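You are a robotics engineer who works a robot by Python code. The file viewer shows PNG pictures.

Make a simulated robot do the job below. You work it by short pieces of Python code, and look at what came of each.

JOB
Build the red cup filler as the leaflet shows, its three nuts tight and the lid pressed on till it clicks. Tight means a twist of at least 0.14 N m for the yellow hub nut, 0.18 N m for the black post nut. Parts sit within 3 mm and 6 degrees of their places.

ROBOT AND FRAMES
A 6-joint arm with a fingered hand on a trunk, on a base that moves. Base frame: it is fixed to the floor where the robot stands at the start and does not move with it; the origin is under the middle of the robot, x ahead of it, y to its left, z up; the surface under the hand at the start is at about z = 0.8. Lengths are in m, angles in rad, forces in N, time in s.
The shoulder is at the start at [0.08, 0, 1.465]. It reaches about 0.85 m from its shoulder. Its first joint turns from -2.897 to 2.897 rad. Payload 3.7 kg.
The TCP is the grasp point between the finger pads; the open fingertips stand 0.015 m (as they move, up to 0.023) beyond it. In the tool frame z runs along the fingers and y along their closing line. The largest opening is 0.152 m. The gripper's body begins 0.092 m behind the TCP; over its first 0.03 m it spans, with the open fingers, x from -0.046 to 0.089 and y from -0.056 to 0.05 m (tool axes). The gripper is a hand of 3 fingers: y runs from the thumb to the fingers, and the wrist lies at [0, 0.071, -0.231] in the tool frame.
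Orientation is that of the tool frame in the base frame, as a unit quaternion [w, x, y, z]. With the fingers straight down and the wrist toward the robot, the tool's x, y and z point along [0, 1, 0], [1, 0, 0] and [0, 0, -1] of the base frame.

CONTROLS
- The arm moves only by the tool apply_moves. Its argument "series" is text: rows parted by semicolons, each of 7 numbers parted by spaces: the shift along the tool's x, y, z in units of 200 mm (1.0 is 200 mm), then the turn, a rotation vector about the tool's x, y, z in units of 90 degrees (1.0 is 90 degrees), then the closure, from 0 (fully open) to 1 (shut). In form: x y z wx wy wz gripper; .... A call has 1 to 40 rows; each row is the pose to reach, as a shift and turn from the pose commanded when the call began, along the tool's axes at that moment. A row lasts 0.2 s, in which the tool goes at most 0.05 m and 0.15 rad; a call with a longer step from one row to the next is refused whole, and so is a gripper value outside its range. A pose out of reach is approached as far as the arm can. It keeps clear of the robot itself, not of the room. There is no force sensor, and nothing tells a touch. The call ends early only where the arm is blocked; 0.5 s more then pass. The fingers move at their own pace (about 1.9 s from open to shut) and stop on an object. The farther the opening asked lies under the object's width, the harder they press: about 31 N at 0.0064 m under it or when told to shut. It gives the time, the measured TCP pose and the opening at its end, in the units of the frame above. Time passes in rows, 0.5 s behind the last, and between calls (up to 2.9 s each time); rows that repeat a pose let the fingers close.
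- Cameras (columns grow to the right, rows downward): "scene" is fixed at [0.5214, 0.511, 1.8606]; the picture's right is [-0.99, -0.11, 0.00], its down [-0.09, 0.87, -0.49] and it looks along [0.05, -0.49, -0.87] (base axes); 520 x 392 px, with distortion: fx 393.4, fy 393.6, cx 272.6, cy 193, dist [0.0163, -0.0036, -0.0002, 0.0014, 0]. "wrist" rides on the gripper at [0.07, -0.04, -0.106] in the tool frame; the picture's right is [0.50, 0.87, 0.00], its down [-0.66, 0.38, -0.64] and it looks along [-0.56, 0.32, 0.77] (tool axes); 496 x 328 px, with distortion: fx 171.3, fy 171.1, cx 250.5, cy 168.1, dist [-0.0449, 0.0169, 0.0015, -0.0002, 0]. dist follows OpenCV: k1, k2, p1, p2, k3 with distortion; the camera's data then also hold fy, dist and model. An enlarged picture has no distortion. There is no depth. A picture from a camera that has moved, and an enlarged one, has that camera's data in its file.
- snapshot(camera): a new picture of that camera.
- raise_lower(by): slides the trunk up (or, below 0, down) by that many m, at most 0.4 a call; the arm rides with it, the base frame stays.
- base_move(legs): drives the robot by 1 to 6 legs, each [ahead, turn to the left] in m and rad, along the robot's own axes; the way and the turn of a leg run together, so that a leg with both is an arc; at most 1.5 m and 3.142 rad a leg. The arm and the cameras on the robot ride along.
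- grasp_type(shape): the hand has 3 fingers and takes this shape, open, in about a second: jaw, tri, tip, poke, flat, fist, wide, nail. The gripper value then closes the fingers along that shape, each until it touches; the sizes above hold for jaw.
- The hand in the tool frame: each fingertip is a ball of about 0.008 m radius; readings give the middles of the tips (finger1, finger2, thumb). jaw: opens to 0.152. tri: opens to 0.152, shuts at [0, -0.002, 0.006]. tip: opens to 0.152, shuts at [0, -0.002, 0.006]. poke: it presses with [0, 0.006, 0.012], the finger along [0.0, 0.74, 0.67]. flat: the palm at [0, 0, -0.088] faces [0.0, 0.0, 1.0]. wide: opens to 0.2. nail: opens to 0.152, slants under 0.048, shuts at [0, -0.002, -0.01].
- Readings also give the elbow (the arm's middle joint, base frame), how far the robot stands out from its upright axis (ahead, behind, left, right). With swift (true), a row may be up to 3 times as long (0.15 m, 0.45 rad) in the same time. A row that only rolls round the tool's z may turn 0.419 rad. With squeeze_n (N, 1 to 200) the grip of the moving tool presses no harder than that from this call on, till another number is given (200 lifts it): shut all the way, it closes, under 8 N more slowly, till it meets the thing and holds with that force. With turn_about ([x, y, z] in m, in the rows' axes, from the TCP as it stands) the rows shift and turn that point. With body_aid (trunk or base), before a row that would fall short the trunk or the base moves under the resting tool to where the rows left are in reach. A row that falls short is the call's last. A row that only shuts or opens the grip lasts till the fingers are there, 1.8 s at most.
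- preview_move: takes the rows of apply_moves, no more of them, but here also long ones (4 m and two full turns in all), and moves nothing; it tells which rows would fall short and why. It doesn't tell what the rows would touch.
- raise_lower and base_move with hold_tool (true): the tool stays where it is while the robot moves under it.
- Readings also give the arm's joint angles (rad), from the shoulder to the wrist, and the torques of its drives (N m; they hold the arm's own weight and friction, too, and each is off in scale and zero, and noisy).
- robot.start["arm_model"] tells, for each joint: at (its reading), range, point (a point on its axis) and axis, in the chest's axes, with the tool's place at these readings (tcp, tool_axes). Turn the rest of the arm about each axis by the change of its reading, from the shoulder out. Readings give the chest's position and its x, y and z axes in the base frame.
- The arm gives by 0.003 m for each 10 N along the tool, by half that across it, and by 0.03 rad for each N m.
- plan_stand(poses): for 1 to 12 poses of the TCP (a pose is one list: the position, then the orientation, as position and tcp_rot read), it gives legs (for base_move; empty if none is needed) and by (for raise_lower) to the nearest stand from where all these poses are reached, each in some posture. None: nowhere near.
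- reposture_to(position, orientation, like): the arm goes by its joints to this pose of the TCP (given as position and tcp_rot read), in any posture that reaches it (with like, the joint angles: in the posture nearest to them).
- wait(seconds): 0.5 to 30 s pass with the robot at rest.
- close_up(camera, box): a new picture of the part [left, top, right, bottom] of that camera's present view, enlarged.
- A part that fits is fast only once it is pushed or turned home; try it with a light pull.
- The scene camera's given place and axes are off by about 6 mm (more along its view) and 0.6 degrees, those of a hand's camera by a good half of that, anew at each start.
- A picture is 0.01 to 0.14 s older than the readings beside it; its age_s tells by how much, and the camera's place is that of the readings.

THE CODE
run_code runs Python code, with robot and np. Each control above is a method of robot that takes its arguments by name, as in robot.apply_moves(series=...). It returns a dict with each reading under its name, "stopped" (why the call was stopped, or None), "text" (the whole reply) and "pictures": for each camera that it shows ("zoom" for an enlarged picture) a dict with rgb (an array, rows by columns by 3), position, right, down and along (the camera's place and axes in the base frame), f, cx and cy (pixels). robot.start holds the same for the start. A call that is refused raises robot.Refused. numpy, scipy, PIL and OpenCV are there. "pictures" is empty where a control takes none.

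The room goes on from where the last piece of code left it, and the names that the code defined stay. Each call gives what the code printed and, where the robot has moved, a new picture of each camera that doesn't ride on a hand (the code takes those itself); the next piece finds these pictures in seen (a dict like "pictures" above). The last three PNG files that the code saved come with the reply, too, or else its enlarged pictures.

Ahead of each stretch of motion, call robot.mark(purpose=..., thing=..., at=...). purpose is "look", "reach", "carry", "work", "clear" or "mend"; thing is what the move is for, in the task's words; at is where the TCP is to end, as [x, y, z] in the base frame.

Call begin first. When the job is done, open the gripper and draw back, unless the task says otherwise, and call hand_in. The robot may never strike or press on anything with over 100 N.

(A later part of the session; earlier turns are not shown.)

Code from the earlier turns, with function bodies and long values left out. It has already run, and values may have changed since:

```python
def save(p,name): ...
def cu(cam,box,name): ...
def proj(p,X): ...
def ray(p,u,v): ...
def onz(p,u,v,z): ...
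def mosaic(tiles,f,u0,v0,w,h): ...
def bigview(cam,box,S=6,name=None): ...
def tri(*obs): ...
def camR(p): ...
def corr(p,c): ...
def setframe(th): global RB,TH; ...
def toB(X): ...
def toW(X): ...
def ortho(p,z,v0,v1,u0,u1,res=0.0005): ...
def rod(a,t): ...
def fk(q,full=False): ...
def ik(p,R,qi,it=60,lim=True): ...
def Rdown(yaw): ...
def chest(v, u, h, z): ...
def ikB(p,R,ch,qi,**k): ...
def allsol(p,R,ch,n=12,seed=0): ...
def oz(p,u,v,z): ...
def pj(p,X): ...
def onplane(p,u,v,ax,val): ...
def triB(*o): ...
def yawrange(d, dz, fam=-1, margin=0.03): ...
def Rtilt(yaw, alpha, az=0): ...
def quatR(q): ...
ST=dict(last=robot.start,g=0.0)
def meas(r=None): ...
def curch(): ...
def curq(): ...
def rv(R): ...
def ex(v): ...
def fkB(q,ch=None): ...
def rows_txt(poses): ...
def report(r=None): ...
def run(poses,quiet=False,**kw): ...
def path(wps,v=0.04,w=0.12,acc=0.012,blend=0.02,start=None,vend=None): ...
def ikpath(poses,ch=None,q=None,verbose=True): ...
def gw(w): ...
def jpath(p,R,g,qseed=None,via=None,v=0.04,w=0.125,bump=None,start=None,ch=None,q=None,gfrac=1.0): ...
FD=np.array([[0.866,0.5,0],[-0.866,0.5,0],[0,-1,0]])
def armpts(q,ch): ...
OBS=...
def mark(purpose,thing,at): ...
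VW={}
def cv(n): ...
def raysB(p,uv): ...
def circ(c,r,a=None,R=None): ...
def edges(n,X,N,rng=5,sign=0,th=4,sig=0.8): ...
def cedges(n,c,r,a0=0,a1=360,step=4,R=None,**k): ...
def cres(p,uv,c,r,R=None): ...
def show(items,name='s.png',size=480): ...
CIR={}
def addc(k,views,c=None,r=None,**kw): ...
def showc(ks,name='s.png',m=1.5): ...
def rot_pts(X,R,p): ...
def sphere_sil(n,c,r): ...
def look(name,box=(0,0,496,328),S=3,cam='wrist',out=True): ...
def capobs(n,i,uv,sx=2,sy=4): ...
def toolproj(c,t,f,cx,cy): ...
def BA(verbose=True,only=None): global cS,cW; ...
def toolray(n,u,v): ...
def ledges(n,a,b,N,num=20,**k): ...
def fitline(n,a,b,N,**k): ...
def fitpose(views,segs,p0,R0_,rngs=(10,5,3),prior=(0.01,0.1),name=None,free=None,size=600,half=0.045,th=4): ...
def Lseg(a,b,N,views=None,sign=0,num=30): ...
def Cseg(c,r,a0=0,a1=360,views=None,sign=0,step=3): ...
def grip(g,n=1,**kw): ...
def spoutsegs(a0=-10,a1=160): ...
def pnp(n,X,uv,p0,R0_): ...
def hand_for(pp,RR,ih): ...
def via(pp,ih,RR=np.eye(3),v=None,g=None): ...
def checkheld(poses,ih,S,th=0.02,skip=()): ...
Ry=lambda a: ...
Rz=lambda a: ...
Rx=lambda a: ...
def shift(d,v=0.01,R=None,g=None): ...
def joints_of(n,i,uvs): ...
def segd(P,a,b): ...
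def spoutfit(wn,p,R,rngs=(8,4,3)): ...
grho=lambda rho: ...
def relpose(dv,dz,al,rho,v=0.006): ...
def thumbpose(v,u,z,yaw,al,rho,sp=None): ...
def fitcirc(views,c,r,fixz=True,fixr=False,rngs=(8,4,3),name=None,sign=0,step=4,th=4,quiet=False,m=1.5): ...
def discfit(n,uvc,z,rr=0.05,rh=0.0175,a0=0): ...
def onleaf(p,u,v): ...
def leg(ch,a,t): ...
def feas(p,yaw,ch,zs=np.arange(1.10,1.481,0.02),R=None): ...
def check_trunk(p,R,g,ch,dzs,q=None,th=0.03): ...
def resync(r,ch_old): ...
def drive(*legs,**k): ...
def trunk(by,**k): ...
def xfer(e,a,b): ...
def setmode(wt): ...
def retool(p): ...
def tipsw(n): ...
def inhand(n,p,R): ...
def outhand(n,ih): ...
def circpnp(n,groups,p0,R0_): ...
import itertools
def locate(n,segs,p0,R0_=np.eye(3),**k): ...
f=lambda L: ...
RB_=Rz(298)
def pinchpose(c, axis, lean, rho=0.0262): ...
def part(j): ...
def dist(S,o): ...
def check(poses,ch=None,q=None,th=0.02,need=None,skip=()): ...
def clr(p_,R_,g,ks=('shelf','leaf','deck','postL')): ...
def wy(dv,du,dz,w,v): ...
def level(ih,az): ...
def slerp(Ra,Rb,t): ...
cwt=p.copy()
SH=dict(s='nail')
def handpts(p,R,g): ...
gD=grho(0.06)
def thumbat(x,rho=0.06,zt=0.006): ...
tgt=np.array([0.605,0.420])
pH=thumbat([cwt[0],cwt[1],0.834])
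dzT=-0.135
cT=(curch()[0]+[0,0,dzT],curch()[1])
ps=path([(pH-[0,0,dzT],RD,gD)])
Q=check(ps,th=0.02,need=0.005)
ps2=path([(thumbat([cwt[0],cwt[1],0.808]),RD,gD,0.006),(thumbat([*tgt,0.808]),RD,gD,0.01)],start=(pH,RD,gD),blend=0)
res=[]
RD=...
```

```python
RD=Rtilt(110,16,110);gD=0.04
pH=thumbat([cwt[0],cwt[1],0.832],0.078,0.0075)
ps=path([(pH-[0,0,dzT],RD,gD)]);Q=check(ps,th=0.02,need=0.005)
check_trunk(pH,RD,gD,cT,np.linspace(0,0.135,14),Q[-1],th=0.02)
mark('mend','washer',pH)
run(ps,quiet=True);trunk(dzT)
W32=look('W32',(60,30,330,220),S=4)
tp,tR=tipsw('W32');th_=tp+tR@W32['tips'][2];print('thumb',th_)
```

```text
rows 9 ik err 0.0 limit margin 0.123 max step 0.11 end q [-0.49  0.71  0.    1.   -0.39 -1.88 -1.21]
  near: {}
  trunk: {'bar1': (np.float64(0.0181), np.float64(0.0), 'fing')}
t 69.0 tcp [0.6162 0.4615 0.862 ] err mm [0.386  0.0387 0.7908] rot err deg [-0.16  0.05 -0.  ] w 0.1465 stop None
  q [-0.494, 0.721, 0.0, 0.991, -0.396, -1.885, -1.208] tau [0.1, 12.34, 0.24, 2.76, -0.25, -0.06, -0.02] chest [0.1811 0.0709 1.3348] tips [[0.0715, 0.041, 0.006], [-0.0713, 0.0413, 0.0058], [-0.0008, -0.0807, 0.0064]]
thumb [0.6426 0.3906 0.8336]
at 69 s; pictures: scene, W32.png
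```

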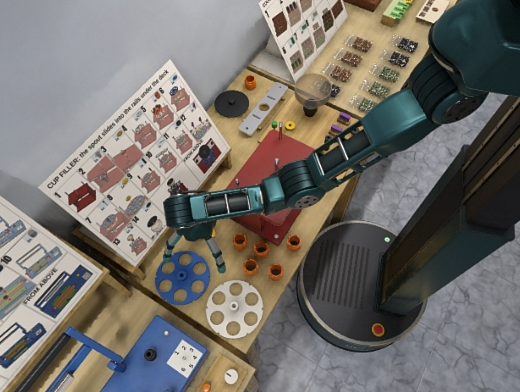

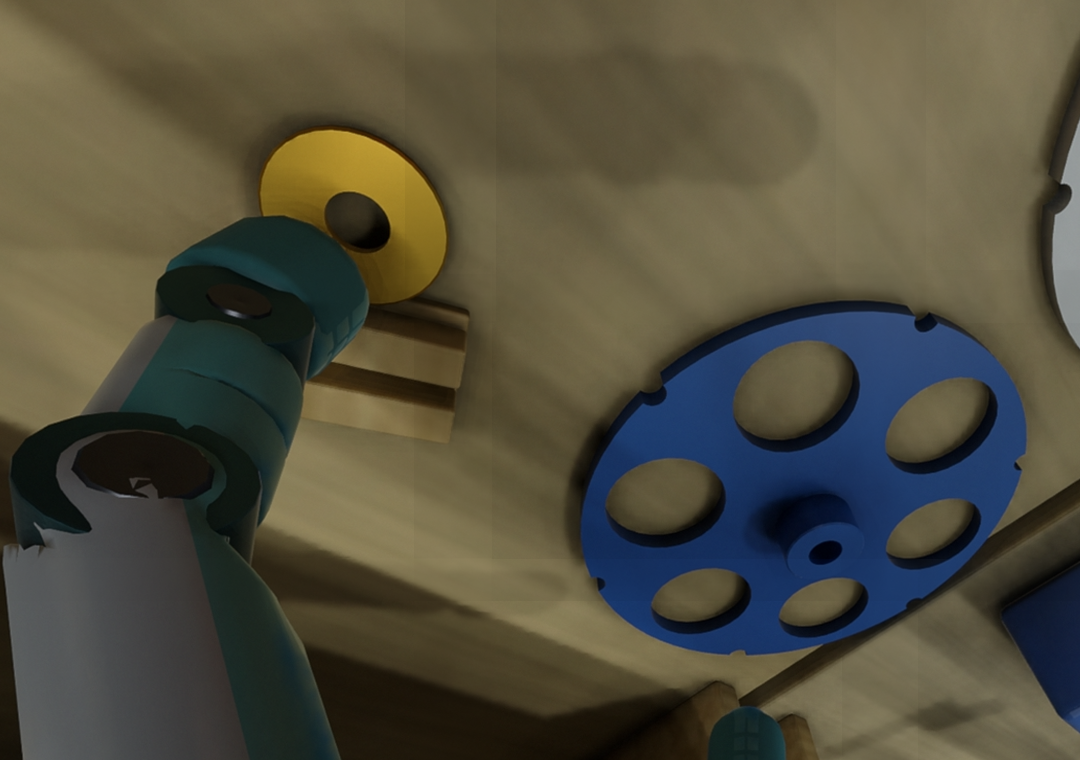

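```python
c,_=fitcirc(['W32'],oz(cv('W32'),357,221,0.8058),0.0055,fixr=True,rngs=(4,3));print(oz(cv('W32'),825,551,0.819),CIR['bhub']['c'])
cap=th_+tR@(0.0015*FD[2])
d=np.r_[c[:2],0.8085]-cap;print(d)
ps=path([shift([d[0],d[1],d[2]+0.012],0.008),shift(d,0.004)],blend=0.002)
check(ps,th=0.012,skip=('table',),need=0.003)
run(ps)
W33=look('W33',(60,30,330,220),S=4)
```

```text
circ [0.6404 0.3919 0.8058] dia 11.0 res 0.43 n 85
[0.6301 0.5352 0.819 ] [0.6305 0.5352 0.8194]
[-0.0027  0.0027 -0.0247]
rows 5 ik err 0.0 limit margin 0.148 max step 0.03 end q [-0.5   0.72  0.    0.89 -0.38 -1.79 -1.16]
  near: {'bar1': (11.3, 3, 'fing'), 'plate': (8.1, 4, 'fing')}
t 70.3 tcp [0.6139 0.4645 0.8411] err mm [0.6986 0.3427 4.594 ] rot err deg [-0.66 -0.53 -0.05] w 0.1464 stop None
  q [-0.504, 0.731, 0.0, 0.887, -0.394, -1.803, -1.159] tau [0.07, 9.82, 0.01, 1.93, -0.06, 0.06, -0.11] chest [0.1796 0.0708 1.3341] tips [[0.0715, 0.041, 0.006], [-0.0713, 0.0413, 0.0058], [-0.0008, -0.0807, 0.0064]]
at 70 s; pictures: scene, W33.png
```

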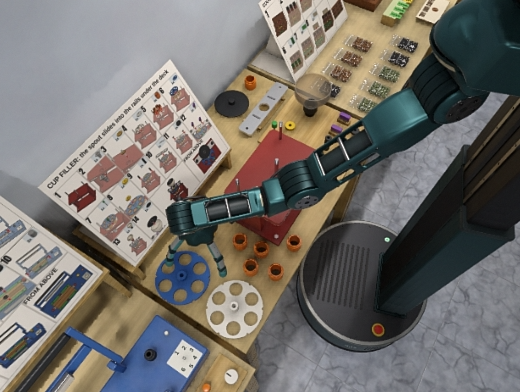

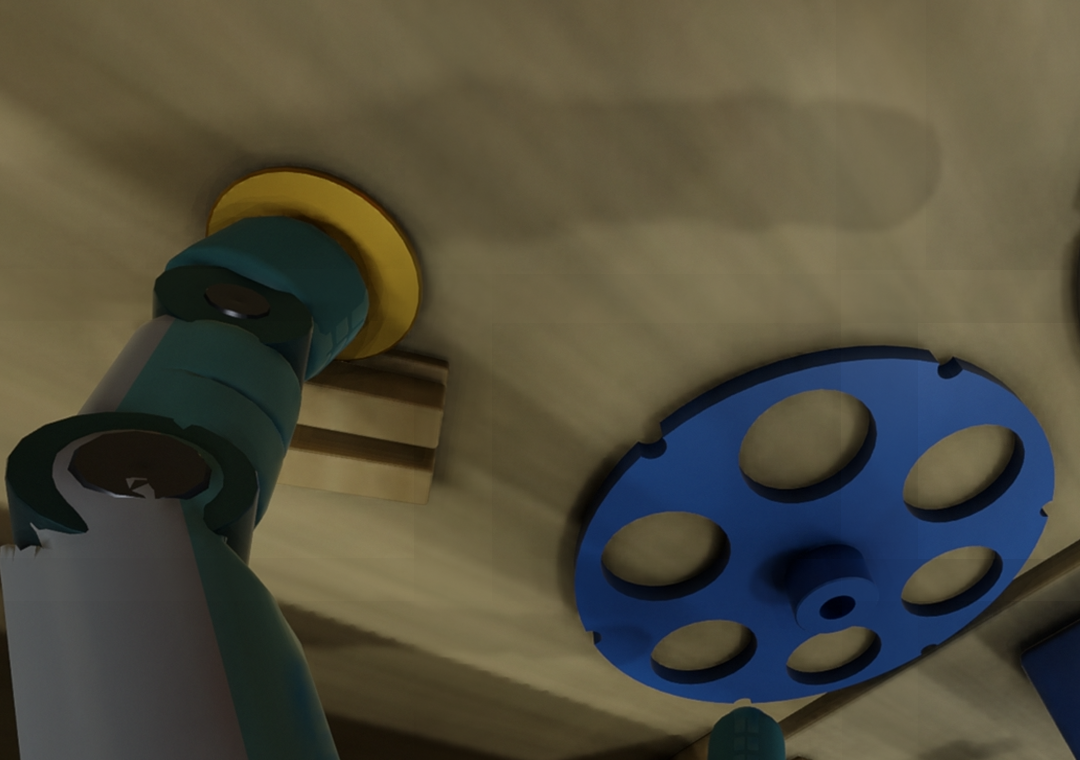

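```python
d=np.r_[tgt-c[:2],-0.0003]
ps=path([shift(d,0.008)]);check(ps,th=0.012,skip=('table',),need=0.003)
mark('mend','washer',ps[-1][0])
run(ps)
W34=look('W34',(60,30,330,220),S=4)
```

```text
rows 6 ik err 0.0 limit margin 0.177 max step 0.02 end q [-0.59  0.71  0.    0.91 -0.37 -1.83 -1.08]
  near: {'plate': (10.9, 0, 'fing')}
t 72.0 tcp [0.5774 0.4919 0.8367] err mm [-0.401  -0.3366  0.494 ] rot err deg [-0.26  0.   -0.  ] w 0.1463 stop None
  q [-0.588, 0.714, 0.0, 0.908, -0.372, -1.836, -1.08] tau [-0.32, 11.79, 0.14, 2.32, -0.18, -0.28, -0.1] chest [0.1827 0.0714 1.3344] tips [[0.0715, 0.041, 0.006], [-0.0713, 0.0413, 0.0058], [-0.0009, -0.08, 0.0061]]
at 72 s; pictures: scene, W34.png
```

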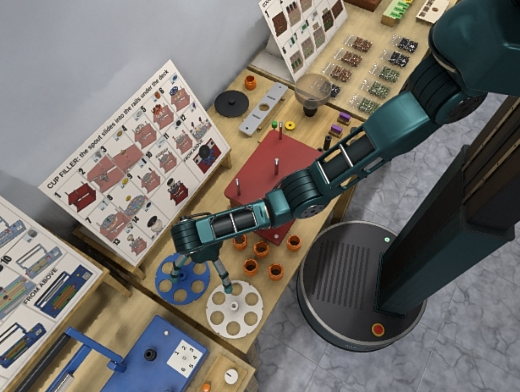

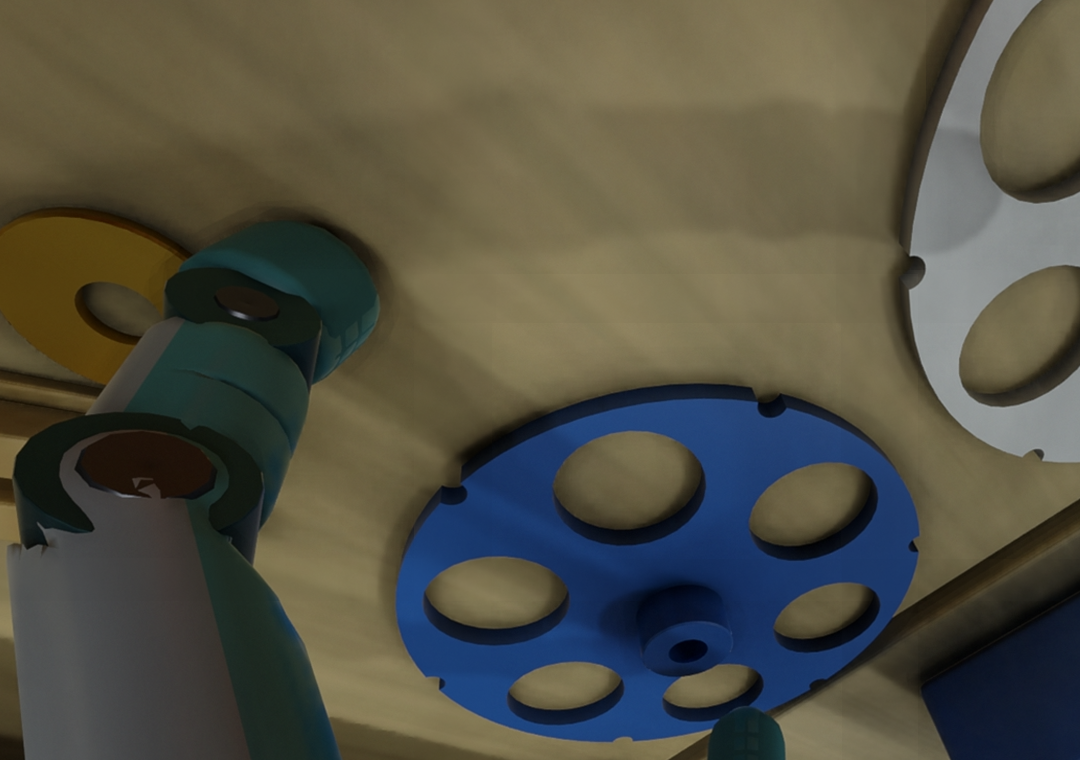

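```python
W34b=look('W34b',(20,30,200,170),S=6)
c,_=fitcirc([('W34',150,330)],oz(cv('W34'),120,312,0.804),0.0055,fixr=True,rngs=(8,4,3))
c,_=fitcirc([('W34b',200,360)],c,0.0157,fixr=True,rngs=(6,3),name='s.png')
print(oz(cv('W34'),688,651,0.8194),CIR['bhub']['c'],(c-[0.6693,0.4087,0])@RB_)
tp,tR=tipsw('W34');print('thumb',tp+tR@W34['tips'][2])
```

```text
circ [0.6305 0.402  0.804 ] dia 11.0 res 0.06 n 44
circ [0.6306 0.4025 0.804 ] dia 31.4 res 0.65 n 38
[0.6311 0.536  0.8194] [0.6305 0.5352 0.8194] [-0.0127 -0.0371  0.804 ]
thumb [0.6047 0.4211 0.8088]
at 72 s; pictures: W34b.png, s.png
```

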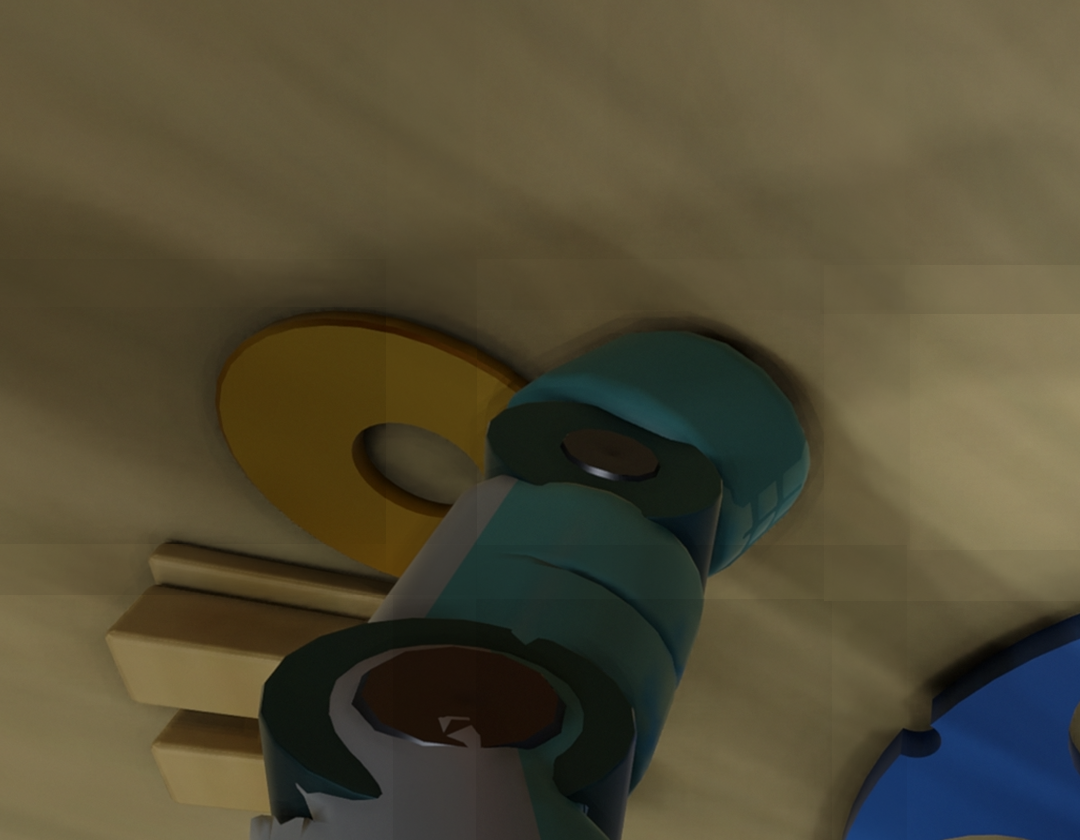

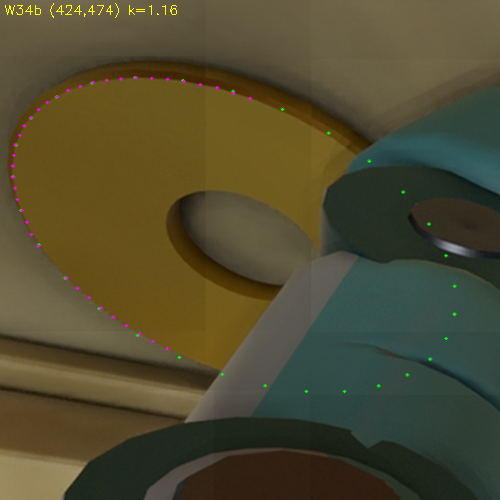

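```python
cwt=np.array([0.6300,0.4016,0.804])
print('leg',[oz(cv('B0'),*q,0.807) for q in [(524,331),(699,426),(714,395)]],[oz(cv('W9'),*q,0.807) for q in [(400,146),(442,193),(570,128)]],'plate',oz(cv('W9'),205,178,0.807),oz(cv('B0'),497,341,0.807))
```

```text
leg [array([0.6173, 0.3127, 0.807 ]), array([0.5176, 0.3108, 0.807 ]), array([0.52  , 0.2933, 0.807 ])] [array([0.5197, 0.3129, 0.807 ]), array([0.5217, 0.2947, 0.807 ]), array([0.6237, 0.2944, 0.807 ])] plate [0.4518 0.3222 0.807 ] [0.6255 0.324  0.807 ]
at 72 s; pictures: none, as the robot has not moved
```

```python
OBS['legL']=('b',[0.518,0.294,0.8],[0.620,0.313,0.94]);OBS['legR']=('b',[0.518,0.085,0.8],[0.620,0.105,0.94]);SH['s']='nail'
KS=('deck','legL','cup5','shelf','bar1','plate','blue')
def cl2(p_,R_): 
    S=handpts(np.array(p_),R_,0.73);return np.array([dist(S,OBS[k]).min() for k in KS])*1000
res=[]
for yaw in range(108,150,3):
  for dv,du in itertools.product((-4,-2,0,2),(0,2,4)):
    if np.hypot(dv,du)>4.5: continue
    m=np.minimum(cl2([cwt[0]+dv/1000,cwt[1]+du/1000,0.802],Rdown(yaw)),cl2([cwt[0]+dv/1000,cwt[1]+du/1000,0.807],Rdown(yaw)))
    res.append((round(m.min(),1),yaw,dv,du,m.round(1).tolist()))
res.sort(reverse=True)
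for r_ in res[:8]: print(r_)
```

```text
(np.float64(1.4), 120, 0, 4, [1.4, 1.6, 6.6, 28.4, 1.4, 4.1, 10.6])
(np.float64(1.4), 120, -2, 4, [1.4, 1.6, 5.5, 30.4, 2.4, 4.9, 10.2])
(np.float64(1.1), 117, -2, 4, [3.4, 4.0, 8.2, 30.9, 1.1, 3.8, 11.6])
(np.float64(0.5), 120, 2, 4, [1.4, 1.6, 7.7, 26.4, 0.5, 3.3, 11.0])
(np.float64(0.4), 117, -4, 2, [1.4, 2.0, 5.5, 32.9, 0.4, 3.1, 12.6])
(np.float64(0.1), 117, 0, 4, [3.4, 4.0, 9.2, 28.9, 0.1, 3.0, 12.0])
(np.float64(-0.3), 114, -2, 4, [4.6, 6.6, 11.1, 31.6, -0.3, 2.7, 13.1])
(np.float64(-0.5), 120, 0, 2, [-0.5, -0.4, 4.9, 28.4, -0.3, 2.7, 12.0])
at 72 s; pictures: none, as the robot has not moved
```

```python
RN=Rtilt(117,2,270);pN=np.r_[cwt[:2]+[-0.003,0.0035],0.802]
for du,z in [(0.016,0.84),(0.012,0.82),(0.006,0.812),(0,0.806),(0,0.801)]: print(du,z,cl2(pN*[1,1,0]+[-du*0.3,du,z],RN).round(1))
pH=np.r_[pN[:2]+[-0.005,0.016],0.838]
SH['s']='jaw'
ps=path([shift([0,0,0.02],0.01),(pH+[-0.008,0.012,0.008],slerp(ST['R'],RN,0.85),0.5),(pH,RN,gw(0.036),0.008)],blend=0.008,v=0.025)
Q=check(ps,th=0.015,need=0.002,skip=('table',))
mark('mend','washer',pN)
run(ps,quiet=True);grip(gw(0.036));grip(gw(0.043))
SH['s']='nail'
W35=look('W35',(110,50,400,230),S=4)
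```

```text
0.016 0.84 [15.1 30.6 28.8 37.2 34.8 40.7 36.9]
0.012 0.82 [ 7.8 19.6 20.7 40.  18.9 23.7 20.5]
0.006 0.812 [ 3.4 13.6 14.8 35.7  9.5 14.6 14.7]
0 0.806 [ 3.7  7.6  9.1 32.5  1.7  6.  13.1]
0 0.801 [ 8.1  7.6  8.5 31.9  1.4  3.1  9.7]
rows 8 ik err 0.0 limit margin 0.095 max step 0.09 end q [-0.56  0.74  0.    0.82 -0.68 -1.84 -1.26]
  near: {'deck': (14.0, 7, 'cam')}
t 74.8 tcp [0.623  0.4211 0.8368] err mm [ 1.0335  0.0113 -1.2   ] rot err deg [-0.15 -0.03 -0.1 ] w 0.0418 stop None
  q [-0.56, 0.749, 0.0, 0.794, -0.681, -1.826, -1.255] tau [0.11, 11.33, 0.51, 3.09, -0.57, -0.24, -0.1] chest [0.1827 0.0712 1.3344] tips [[0.0217, 0.0119, -0.0104], [-0.0212, 0.0119, -0.0102], [0.0, -0.0311, -0.0085]]
t 75.3 tcp [0.623  0.4211 0.8367] err mm [ 1.0335  0.0113 -1.3   ] rot err deg [-0.15 -0.03 -0.1 ] w 0.0411 stop None
  q [-0.56, 0.749, 0.0, 0.794, -0.681, -1.826, -1.255] tau [-0.24, 12.29, 0.28, 2.81, -0.5, -0.25, -0.13] chest [0.1827 0.0712 1.3344] tips [[0.025, 0.0149, -0.0103], [-0.0251, 0.0156, -0.0097], [0.0006, -0.0301, -0.0106]]
at 75 s; pictures: scene, W35.png
```

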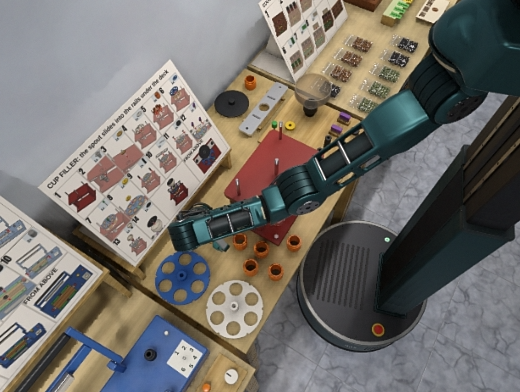

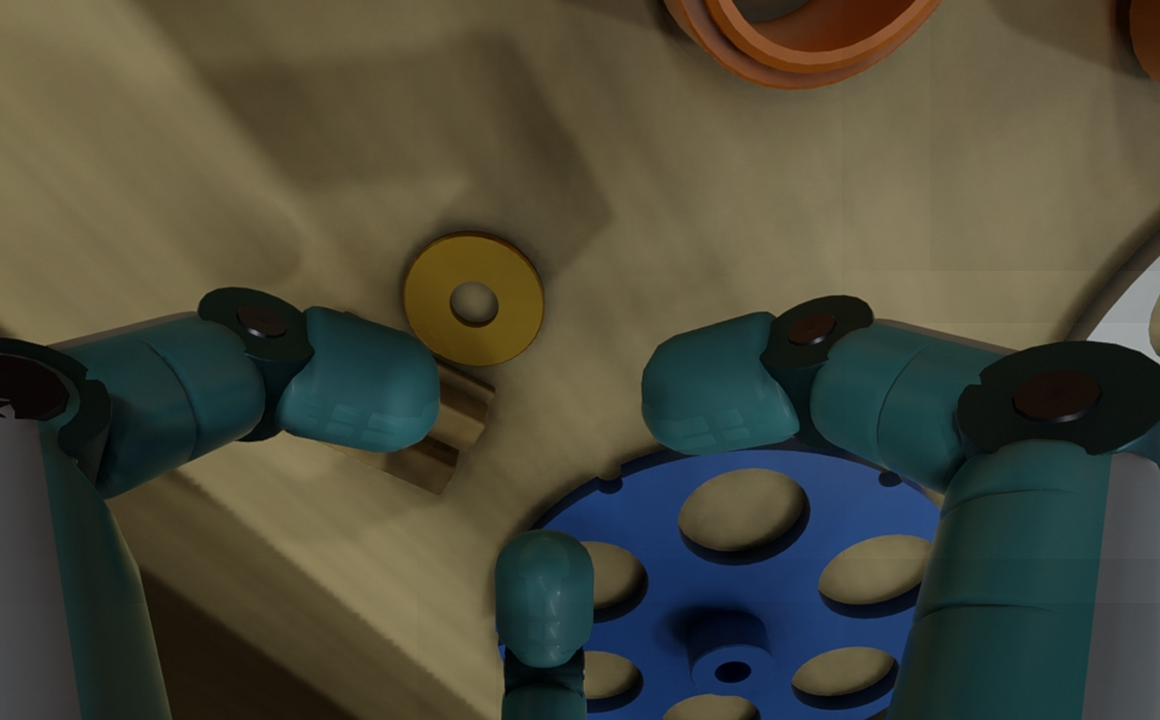

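```python
import inspect
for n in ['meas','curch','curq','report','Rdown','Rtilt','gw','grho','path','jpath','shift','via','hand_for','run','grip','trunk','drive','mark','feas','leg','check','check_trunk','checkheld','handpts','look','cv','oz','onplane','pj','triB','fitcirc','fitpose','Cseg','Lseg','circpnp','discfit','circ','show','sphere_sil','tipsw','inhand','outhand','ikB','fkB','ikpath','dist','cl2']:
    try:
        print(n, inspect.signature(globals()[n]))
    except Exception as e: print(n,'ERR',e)
print(ST['p'],ST['g'],SH)
print(cwt,pN)
print(list(VW.keys()))
print(OBS.keys())
print(report())
```

```text
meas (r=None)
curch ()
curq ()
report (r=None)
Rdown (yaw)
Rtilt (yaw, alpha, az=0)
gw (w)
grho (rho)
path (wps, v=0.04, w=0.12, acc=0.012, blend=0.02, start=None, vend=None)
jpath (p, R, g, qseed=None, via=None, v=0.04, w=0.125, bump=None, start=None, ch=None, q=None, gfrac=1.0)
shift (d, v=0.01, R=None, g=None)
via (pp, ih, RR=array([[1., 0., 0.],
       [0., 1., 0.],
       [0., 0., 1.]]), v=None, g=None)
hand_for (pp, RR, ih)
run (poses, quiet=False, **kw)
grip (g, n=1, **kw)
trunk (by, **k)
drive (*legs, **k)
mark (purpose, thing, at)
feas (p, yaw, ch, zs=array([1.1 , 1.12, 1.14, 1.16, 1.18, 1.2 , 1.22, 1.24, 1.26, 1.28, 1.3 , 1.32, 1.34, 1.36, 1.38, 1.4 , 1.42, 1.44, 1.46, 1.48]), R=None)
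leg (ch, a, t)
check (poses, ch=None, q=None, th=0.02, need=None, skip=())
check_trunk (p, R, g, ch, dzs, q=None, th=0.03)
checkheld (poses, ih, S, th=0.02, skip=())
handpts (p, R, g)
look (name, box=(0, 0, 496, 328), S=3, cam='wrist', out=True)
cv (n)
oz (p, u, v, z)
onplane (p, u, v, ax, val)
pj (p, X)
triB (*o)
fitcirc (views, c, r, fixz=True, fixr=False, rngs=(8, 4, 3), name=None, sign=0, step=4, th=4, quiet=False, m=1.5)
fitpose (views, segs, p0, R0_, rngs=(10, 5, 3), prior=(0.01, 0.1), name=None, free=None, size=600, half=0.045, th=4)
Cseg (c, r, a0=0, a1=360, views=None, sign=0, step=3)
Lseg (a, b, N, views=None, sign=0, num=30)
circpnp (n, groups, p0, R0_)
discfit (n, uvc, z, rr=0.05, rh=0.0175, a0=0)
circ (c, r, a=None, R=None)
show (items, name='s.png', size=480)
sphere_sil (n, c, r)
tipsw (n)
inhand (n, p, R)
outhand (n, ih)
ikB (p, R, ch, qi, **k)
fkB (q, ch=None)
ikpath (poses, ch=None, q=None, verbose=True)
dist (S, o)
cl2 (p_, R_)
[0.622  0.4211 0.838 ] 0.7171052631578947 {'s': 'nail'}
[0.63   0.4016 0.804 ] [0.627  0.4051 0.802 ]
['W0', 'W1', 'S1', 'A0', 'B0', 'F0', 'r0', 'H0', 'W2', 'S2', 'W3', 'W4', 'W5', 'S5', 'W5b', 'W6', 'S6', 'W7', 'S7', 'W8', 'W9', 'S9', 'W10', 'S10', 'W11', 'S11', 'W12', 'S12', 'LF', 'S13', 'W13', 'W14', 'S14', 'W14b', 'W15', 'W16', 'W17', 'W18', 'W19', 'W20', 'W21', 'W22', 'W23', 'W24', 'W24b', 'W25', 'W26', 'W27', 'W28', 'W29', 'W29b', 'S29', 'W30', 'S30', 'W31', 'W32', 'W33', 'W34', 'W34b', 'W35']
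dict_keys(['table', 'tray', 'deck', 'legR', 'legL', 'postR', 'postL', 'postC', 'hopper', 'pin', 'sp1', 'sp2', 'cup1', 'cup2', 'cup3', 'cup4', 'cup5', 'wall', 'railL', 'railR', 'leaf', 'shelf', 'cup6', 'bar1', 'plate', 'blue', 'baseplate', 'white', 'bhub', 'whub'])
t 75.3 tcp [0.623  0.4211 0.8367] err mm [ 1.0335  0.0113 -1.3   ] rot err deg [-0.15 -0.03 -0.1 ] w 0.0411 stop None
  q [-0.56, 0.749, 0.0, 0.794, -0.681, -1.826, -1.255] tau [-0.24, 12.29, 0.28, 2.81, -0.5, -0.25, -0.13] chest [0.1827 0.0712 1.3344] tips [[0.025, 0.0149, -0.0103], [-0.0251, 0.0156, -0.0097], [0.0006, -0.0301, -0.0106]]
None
at 75 s; pictures: none, as the robot has not moved
```

```python
look('W36',S=3)
print(tipsw('W36'))
print(meas())
```

```text
(array([0.6232, 0.4213, 0.8374]), array([[-0.8914, -0.4532,  0.0028],
       [-0.4531,  0.8908, -0.0339],
       [ 0.0128, -0.0315, -0.9994]]))
(array([0.623 , 0.4211, 0.8367]), array([[-0.8918, -0.4525,  0.0004],
       [-0.4522,  0.8911, -0.0376],
       [ 0.0166, -0.0337, -0.9993]]))
at 75 s; pictures: W36.png
```

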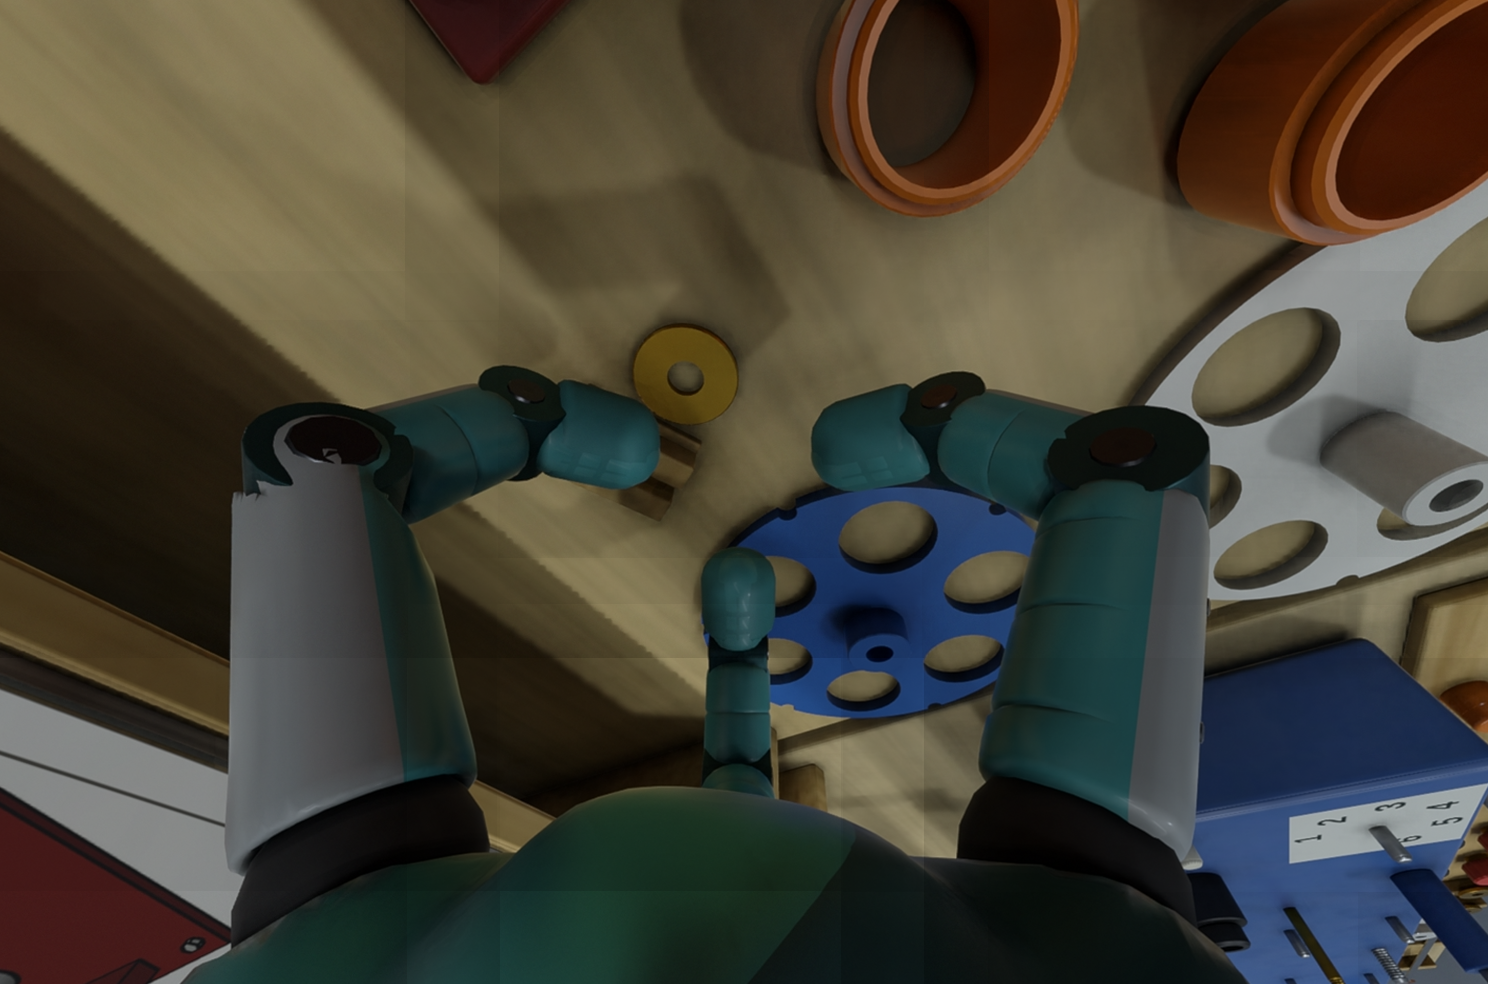

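```python
c36=cv('W36')
print(oz(c36,686,376,0.804))
look('W36b',(190,90,280,180),S=6,out=False)
r1=fitcirc(['W36b'],np.array([*oz(c36,686,375,0.804)[:2],0.804]),0.0157,name='fw.png')
print(r1)
r2=fitcirc(['W36b'],np.array([*oz(c36,686,376,0.804)[:2],0.804]),0.0055,rngs=(4,3))
print(r2)
print(OBS['bar1'],OBS['plate'])
```

```text
[0.6308 0.402  0.804 ]
circ [0.6312 0.4024 0.804 ] dia 31.61 res 0.31 n 74
(array([0.6312, 0.4024, 0.804 ]), np.float64(0.015804811114484812))
circ [0.6314 0.4025 0.804 ] dia 11.04 res 0.09 n 90
(array([0.6314, 0.4025, 0.804 ]), np.float64(0.005521393403791605))
('r', array([0.6622, 0.4049, 0.809 ]), array([[ 0.4695,  0.8829,  0.    ],
       [-0.8829,  0.4695,  0.    ],
       [ 0.    ,  0.    ,  1.    ]]), array([0.0197, 0.0049, 0.004 ])) ('r', array([0.6693, 0.4087, 0.8025]), array([[ 0.4695,  0.8829,  0.    ],
       [-0.8829,  0.4695,  0.    ],
       [ 0.    ,  0.    ,  1.    ]]), array([0.0195, 0.0165, 0.002 ]))
at 75 s; pictures: fw.png
```

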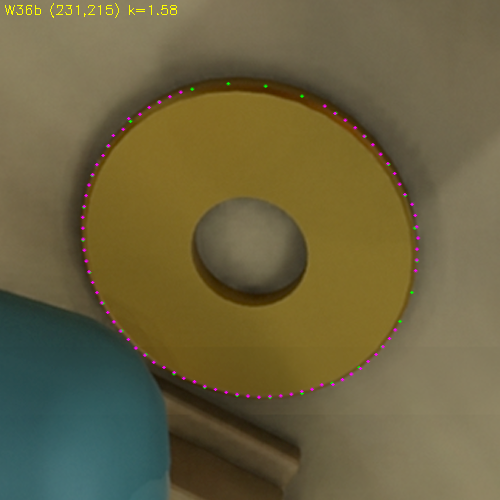

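```python
cwt=np.array([0.6312,0.4024,0.804])
EO=ST['p']-tipsw('W36')[0]; print(EO)
pN=np.array([cwt[0]-0.003,cwt[1]+0.0035,0.802])
pts=[pN+[-0.0036,0.012,0.018],pN+[-0.0021,0.007,0.010],pN+[0,0.0005,0.004],pN,pN+[0,0,-0.001]]
for p_ in pts: 
    print(p_, cl2(p_,RN))
g=ST['g']
po=path([(p_+EO,RN,g,0.01) for p_ in pts],v=0.01,blend=0.003)
print(len(po)); check(po,th=0.008)
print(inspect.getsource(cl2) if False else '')
```

```text
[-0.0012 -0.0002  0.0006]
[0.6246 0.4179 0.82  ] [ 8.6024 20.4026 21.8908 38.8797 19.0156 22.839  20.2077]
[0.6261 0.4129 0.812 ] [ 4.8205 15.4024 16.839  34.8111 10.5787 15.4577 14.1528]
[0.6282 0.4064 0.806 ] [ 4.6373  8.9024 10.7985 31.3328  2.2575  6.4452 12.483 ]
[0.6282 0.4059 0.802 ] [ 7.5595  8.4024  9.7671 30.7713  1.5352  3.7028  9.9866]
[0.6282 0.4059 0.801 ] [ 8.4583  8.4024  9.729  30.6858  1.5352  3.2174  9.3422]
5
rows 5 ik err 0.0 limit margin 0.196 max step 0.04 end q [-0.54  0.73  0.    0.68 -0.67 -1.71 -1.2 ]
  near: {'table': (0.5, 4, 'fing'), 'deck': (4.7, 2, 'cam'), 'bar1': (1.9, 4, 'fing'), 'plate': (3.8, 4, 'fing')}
at 75 s; pictures: none, as the robot has not moved
```

```python
mark('mend','brass washer',pN)
po=path([(p_+EO,RN,g,0.009) for p_ in pts[:3]]+[(pN+[0,0,0.0015]+EO,RN,g,0.005)],v=0.009,blend=0.003)
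run(po)
look('W37',(170,70,330,200),S=6)
print(tipsw('W37')[0])
```

```text
t 76.7 tcp [0.6272 0.4065 0.8043] err mm [0.1827 0.8094 0.2006] rot err deg [-0.05  0.02 -0.21] w 0.0415 stop None
  q [-0.534, 0.742, 0.0, 0.677, -0.672, -1.712, -1.197] tau [0.35, 11.21, 0.48, 2.71, -0.53, -0.2, -0.08] chest [0.1828 0.0712 1.3344] tips [[0.025, 0.0149, -0.0103], [-0.0251, 0.0156, -0.0097], [0.0006, -0.0301, -0.0106]]
[0.6268 0.4059 0.8034]
at 77 s; pictures: scene, W37.png
```

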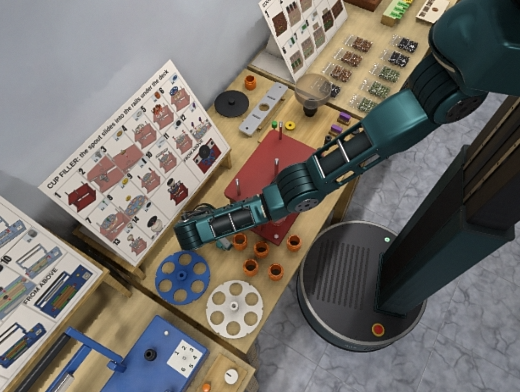

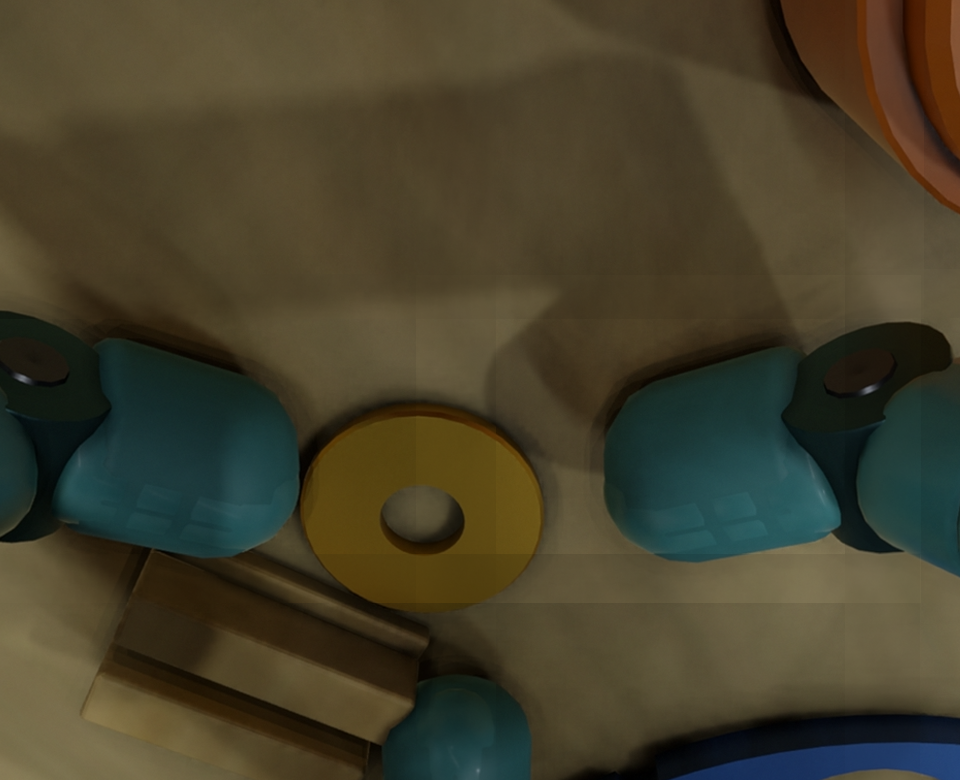

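```python
c37=cv('W37')
r2=fitcirc(['W37'],np.array([*oz(c37,422,519,0.804)[:2],0.804]),0.0055,rngs=(6,4,3))
r1=fitcirc(['W37'],np.array([*r2[0][:2],0.804]),0.0157,rngs=(6,4,3))
pt,Rt=tipsw('W37')
tp=np.array([[0.025, 0.0149, -0.0103], [-0.0251, 0.0156, -0.0097], [0.0006, -0.0301, -0.0106]])
T=pt+tp@Rt.T; print(T, T.mean(0), np.linalg.norm((T-r2[0])[:,:2],axis=1))
for z in (0.805,0.809,0.813):
    print(z,[oz(c37,*uv,z).round(4) for uv in [(148,552),(424,652),(428,634),(240,560),(118,620),(414,705)]])
```

```text
circ [0.6298 0.402  0.804 ] dia 10.96 res 0.15 n 90
circ [0.6296 0.4018 0.804 ] dia 31.32 res 0.28 n 69
[[0.5978 0.4083 0.8136]
 [0.6422 0.4315 0.8122]
 [0.6399 0.3792 0.8149]] [0.6266 0.4063 0.8136] [0.0327 0.032  0.025 ]
0.805 [array([0.6628, 0.3864, 0.805 ]), array([0.642 , 0.4202, 0.805 ]), array([0.6396, 0.4177, 0.805 ]), array([0.6534, 0.3939, 0.805 ]), array([0.6746, 0.3928, 0.805 ]), array([0.6492, 0.428 , 0.805 ])]
0.809 [array([0.6598, 0.3849, 0.809 ]), array([0.6397, 0.4174, 0.809 ]), array([0.6374, 0.415 , 0.809 ]), array([0.6507, 0.3921, 0.809 ]), array([0.6712, 0.391 , 0.809 ]), array([0.6467, 0.4249, 0.809 ])]
0.813 [array([0.6568, 0.3833, 0.813 ]), array([0.6375, 0.4146, 0.813 ]), array([0.6353, 0.4123, 0.813 ]), array([0.6481, 0.3902, 0.813 ]), array([0.6678, 0.3892, 0.813 ]), array([0.6442, 0.4218, 0.813 ])]
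at 77 s; pictures: none, as the robot has not moved
```

```python
EO=ST['p']-pt; print(EO)
RN1=Rtilt(117,1,270)
pG=np.array([0.6268,0.4054,0.799])
print(cl2(pG,RN1), cl2(pG,RN))
po=path([(pG+EO,RN1,g,0.003)],v=0.003)
print(len(po)); check(po,th=0.008)
run(po)
look('W38',(170,70,330,200),S=6)
print(tipsw('W38')[0])
```

```text
[ 0.0001 -0.0003  0.0007]
[ 8.4291  5.8187  8.0222 31.9771  1.6027  2.6388  8.8931] [ 9.4284  7.9024  8.6332 31.981   1.7528  2.6337  8.2264]
2
rows 2 ik err 2e-05 limit margin 0.291 max step 0.04 end q [-0.53  0.71  0.    0.72 -0.66 -1.71 -1.2 ]
  near: {'table': (-0.9, 1, 'fing'), 'deck': (7.4, 0, 'cam'), 'legL': (5.6, 1, 'cam'), 'cup5': (7.9, 1, 'fing'), 'bar1': (1.3, 1, 'fing'), 'plate': (2.6, 1, 'fing')}
t 77.5 tcp [0.6267 0.4057 0.7992] err mm [-0.2152  0.6006 -0.5117] rot err deg [-0.23 -0.09 -0.21] w 0.0415 stop None
  q [-0.531, 0.731, 0.0, 0.682, -0.663, -1.696, -1.19] tau [0.58, 12.52, 0.26, 2.69, -0.46, -0.25, -0.1] chest [0.1826 0.0711 1.3344] tips [[0.025, 0.0149, -0.0103], [-0.0251, 0.0156, -0.0097], [0.0006, -0.0301, -0.0106]]
[0.6278 0.4051 0.7988]
at 78 s; pictures: scene, W38.png
```

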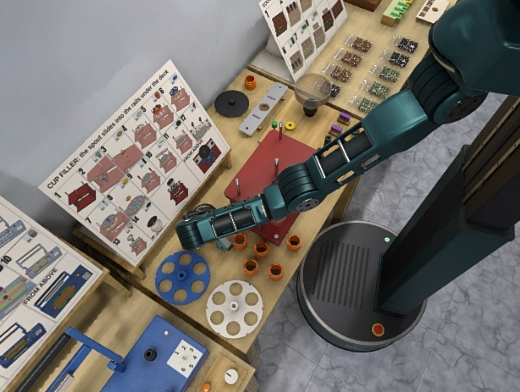

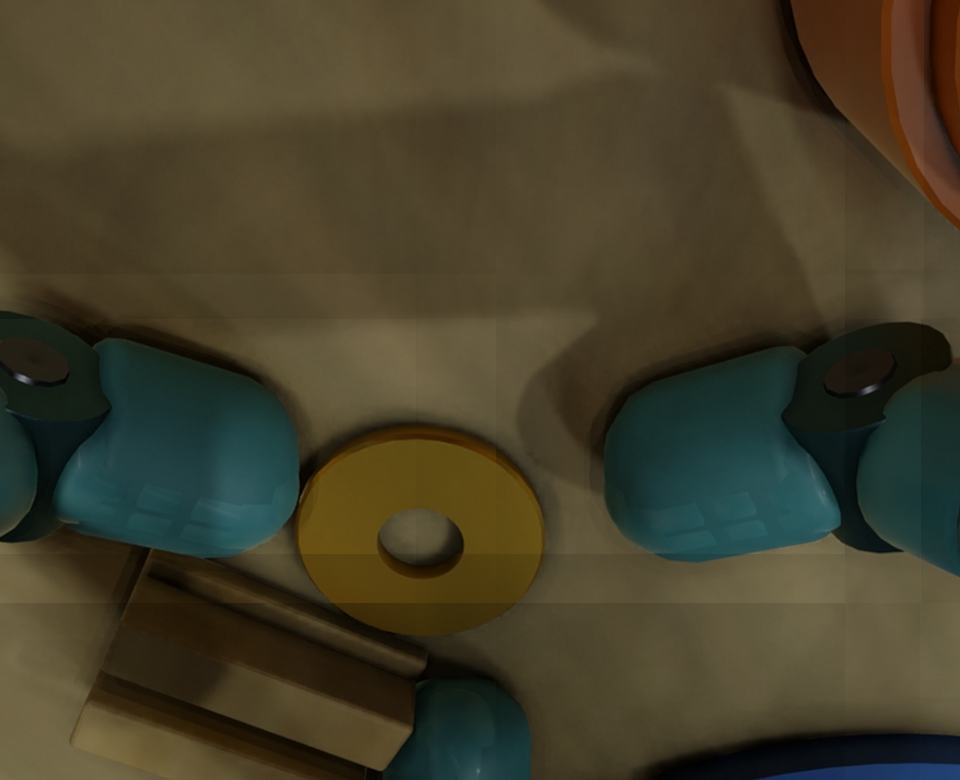

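```python
pG2=ST['p']+np.array([-0.002,0.005,-0.0015])
print(cl2(pG2-EO,RN1))
po=path([(pG2,RN1,g,0.003)],v=0.003)
run(po)
look('W39',(170,70,330,200),S=6)
print(tipsw('W39')[0])
```

```text
[13.2313 10.8187 11.6645 33.962   6.9529  7.4218  3.7912]
t 78.4 tcp [0.6254 0.4091 0.798 ] err mm [ 0.4539 -1.0485 -0.2117] rot err deg [-0.18 -0.19 -0.09] w 0.0415 stop None
  q [-0.539, 0.745, 0.0, 0.654, -0.66, -1.688, -1.173] tau [-0.45, 12.23, -0.07, 2.35, -0.45, -0.27, -0.09] chest [0.1826 0.0711 1.3344] tips [[0.025, 0.0149, -0.0103], [-0.0251, 0.0156, -0.0097], [0.0006, -0.0301, -0.0106]]
[0.625  0.4095 0.7979]
at 78 s; pictures: scene, W39.png
```

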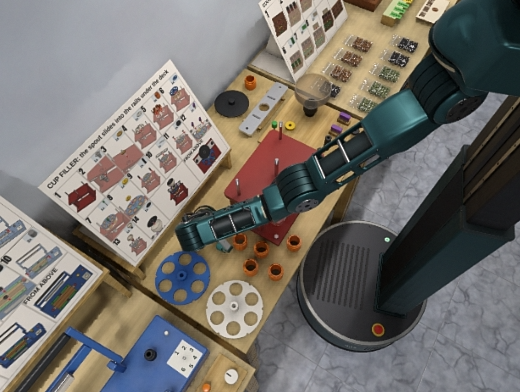

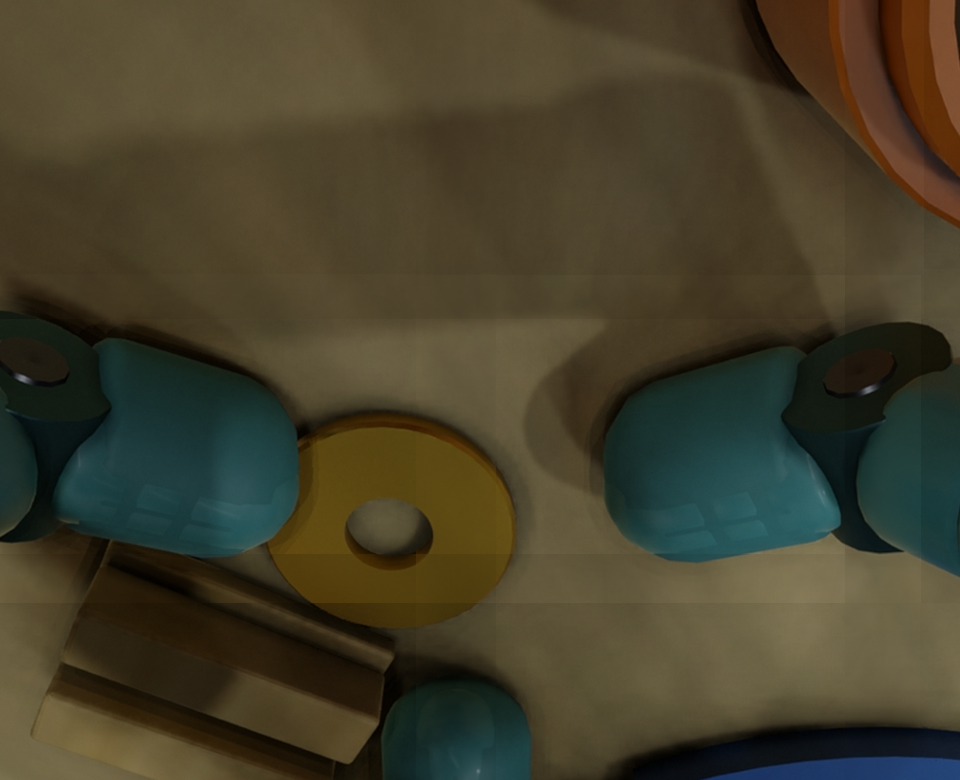

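```python
pa=ST['p']+np.array([0.0014,-0.0030,0]); pb=pa+[0,0,-0.003]
po=[(pa,RN1,g),(pa+[0,0,-0.0015],RN1,g),(pb,RN1,g)]
run(po)
look('W40',(170,70,330,200),S=6)
print(tipsw('W40')[0])
```

```text
t 79.3 tcp [0.6265 0.4085 0.798 ] err mm [0.1092 1.3381 2.7883] rot err deg [ 0.02 -0.35 -0.21] w 0.0428 stop None
  q [-0.534, 0.742, 0.0, 0.656, -0.66, -1.682, -1.175] tau [-0.57, 9.29, 0.42, 1.75, -0.19, -0.14, -0.14] chest [0.1802 0.07   1.3343] tips [[0.025, 0.0149, -0.0103], [-0.025, 0.0153, -0.0118], [0.0006, -0.0301, -0.0106]]
[0.6267 0.4077 0.7977]
at 79 s; pictures: scene, W40.png
```

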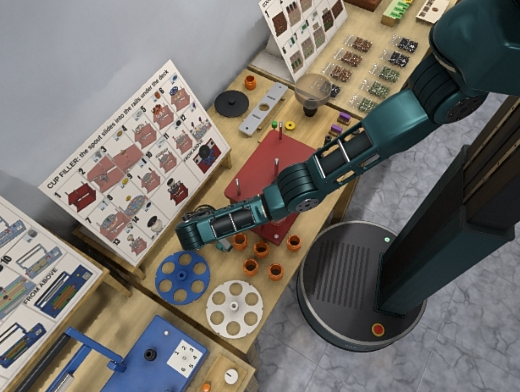

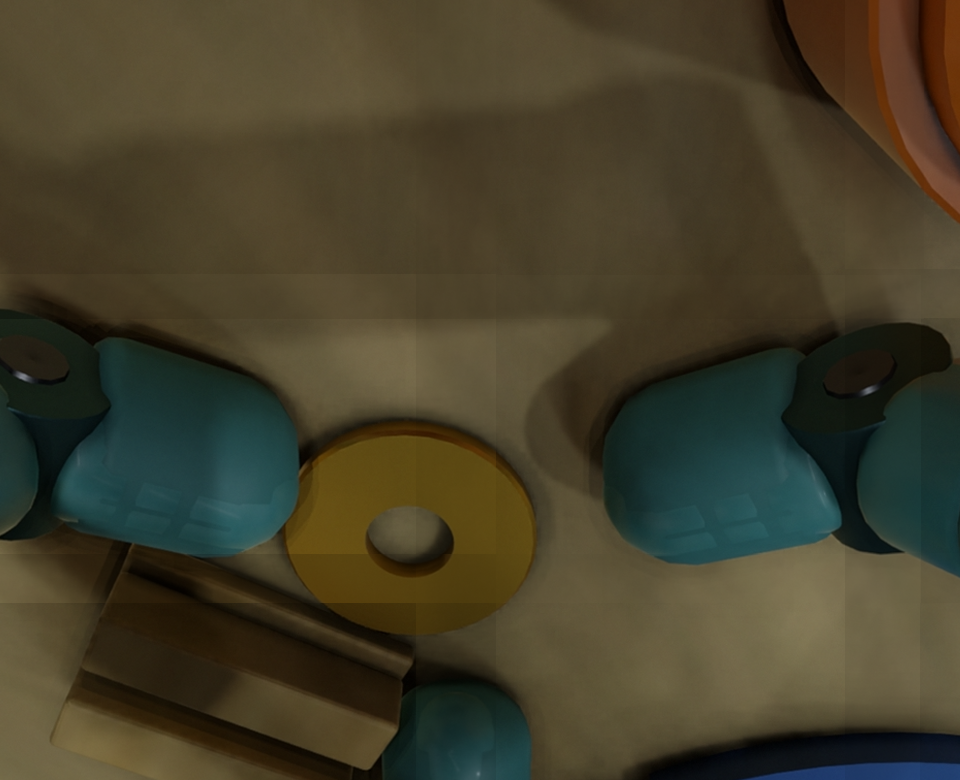

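```python
pc_=ST['p']+np.array([-0.0025,0.003,0.0012])
run([(pc_,RN1,g),(pc_,RN1,1.0)],squeeze_n=5)
look('W41',(170,70,330,200),S=6)
print(tipsw('W41')[0])
```

```text
t 80.1 tcp [0.6254 0.4098 0.797 ] err mm [ 1.5741 -0.378   0.5883] rot err deg [ 0.03 -0.09 -0.09] w 0.0319 stop None
  q [-0.539, 0.745, 0.0, 0.649, -0.658, -1.686, -1.169] tau [0.12, 11.07, 0.37, 2.12, -0.43, -0.22, -0.08] chest [0.1805 0.0702 1.3342] tips [[0.0196, 0.0111, -0.0101], [-0.0199, 0.0119, -0.0098], [0.0003, -0.0226, -0.0102]]
[0.6251 0.4097 0.7973]
at 80 s; pictures: scene, W41.png
```

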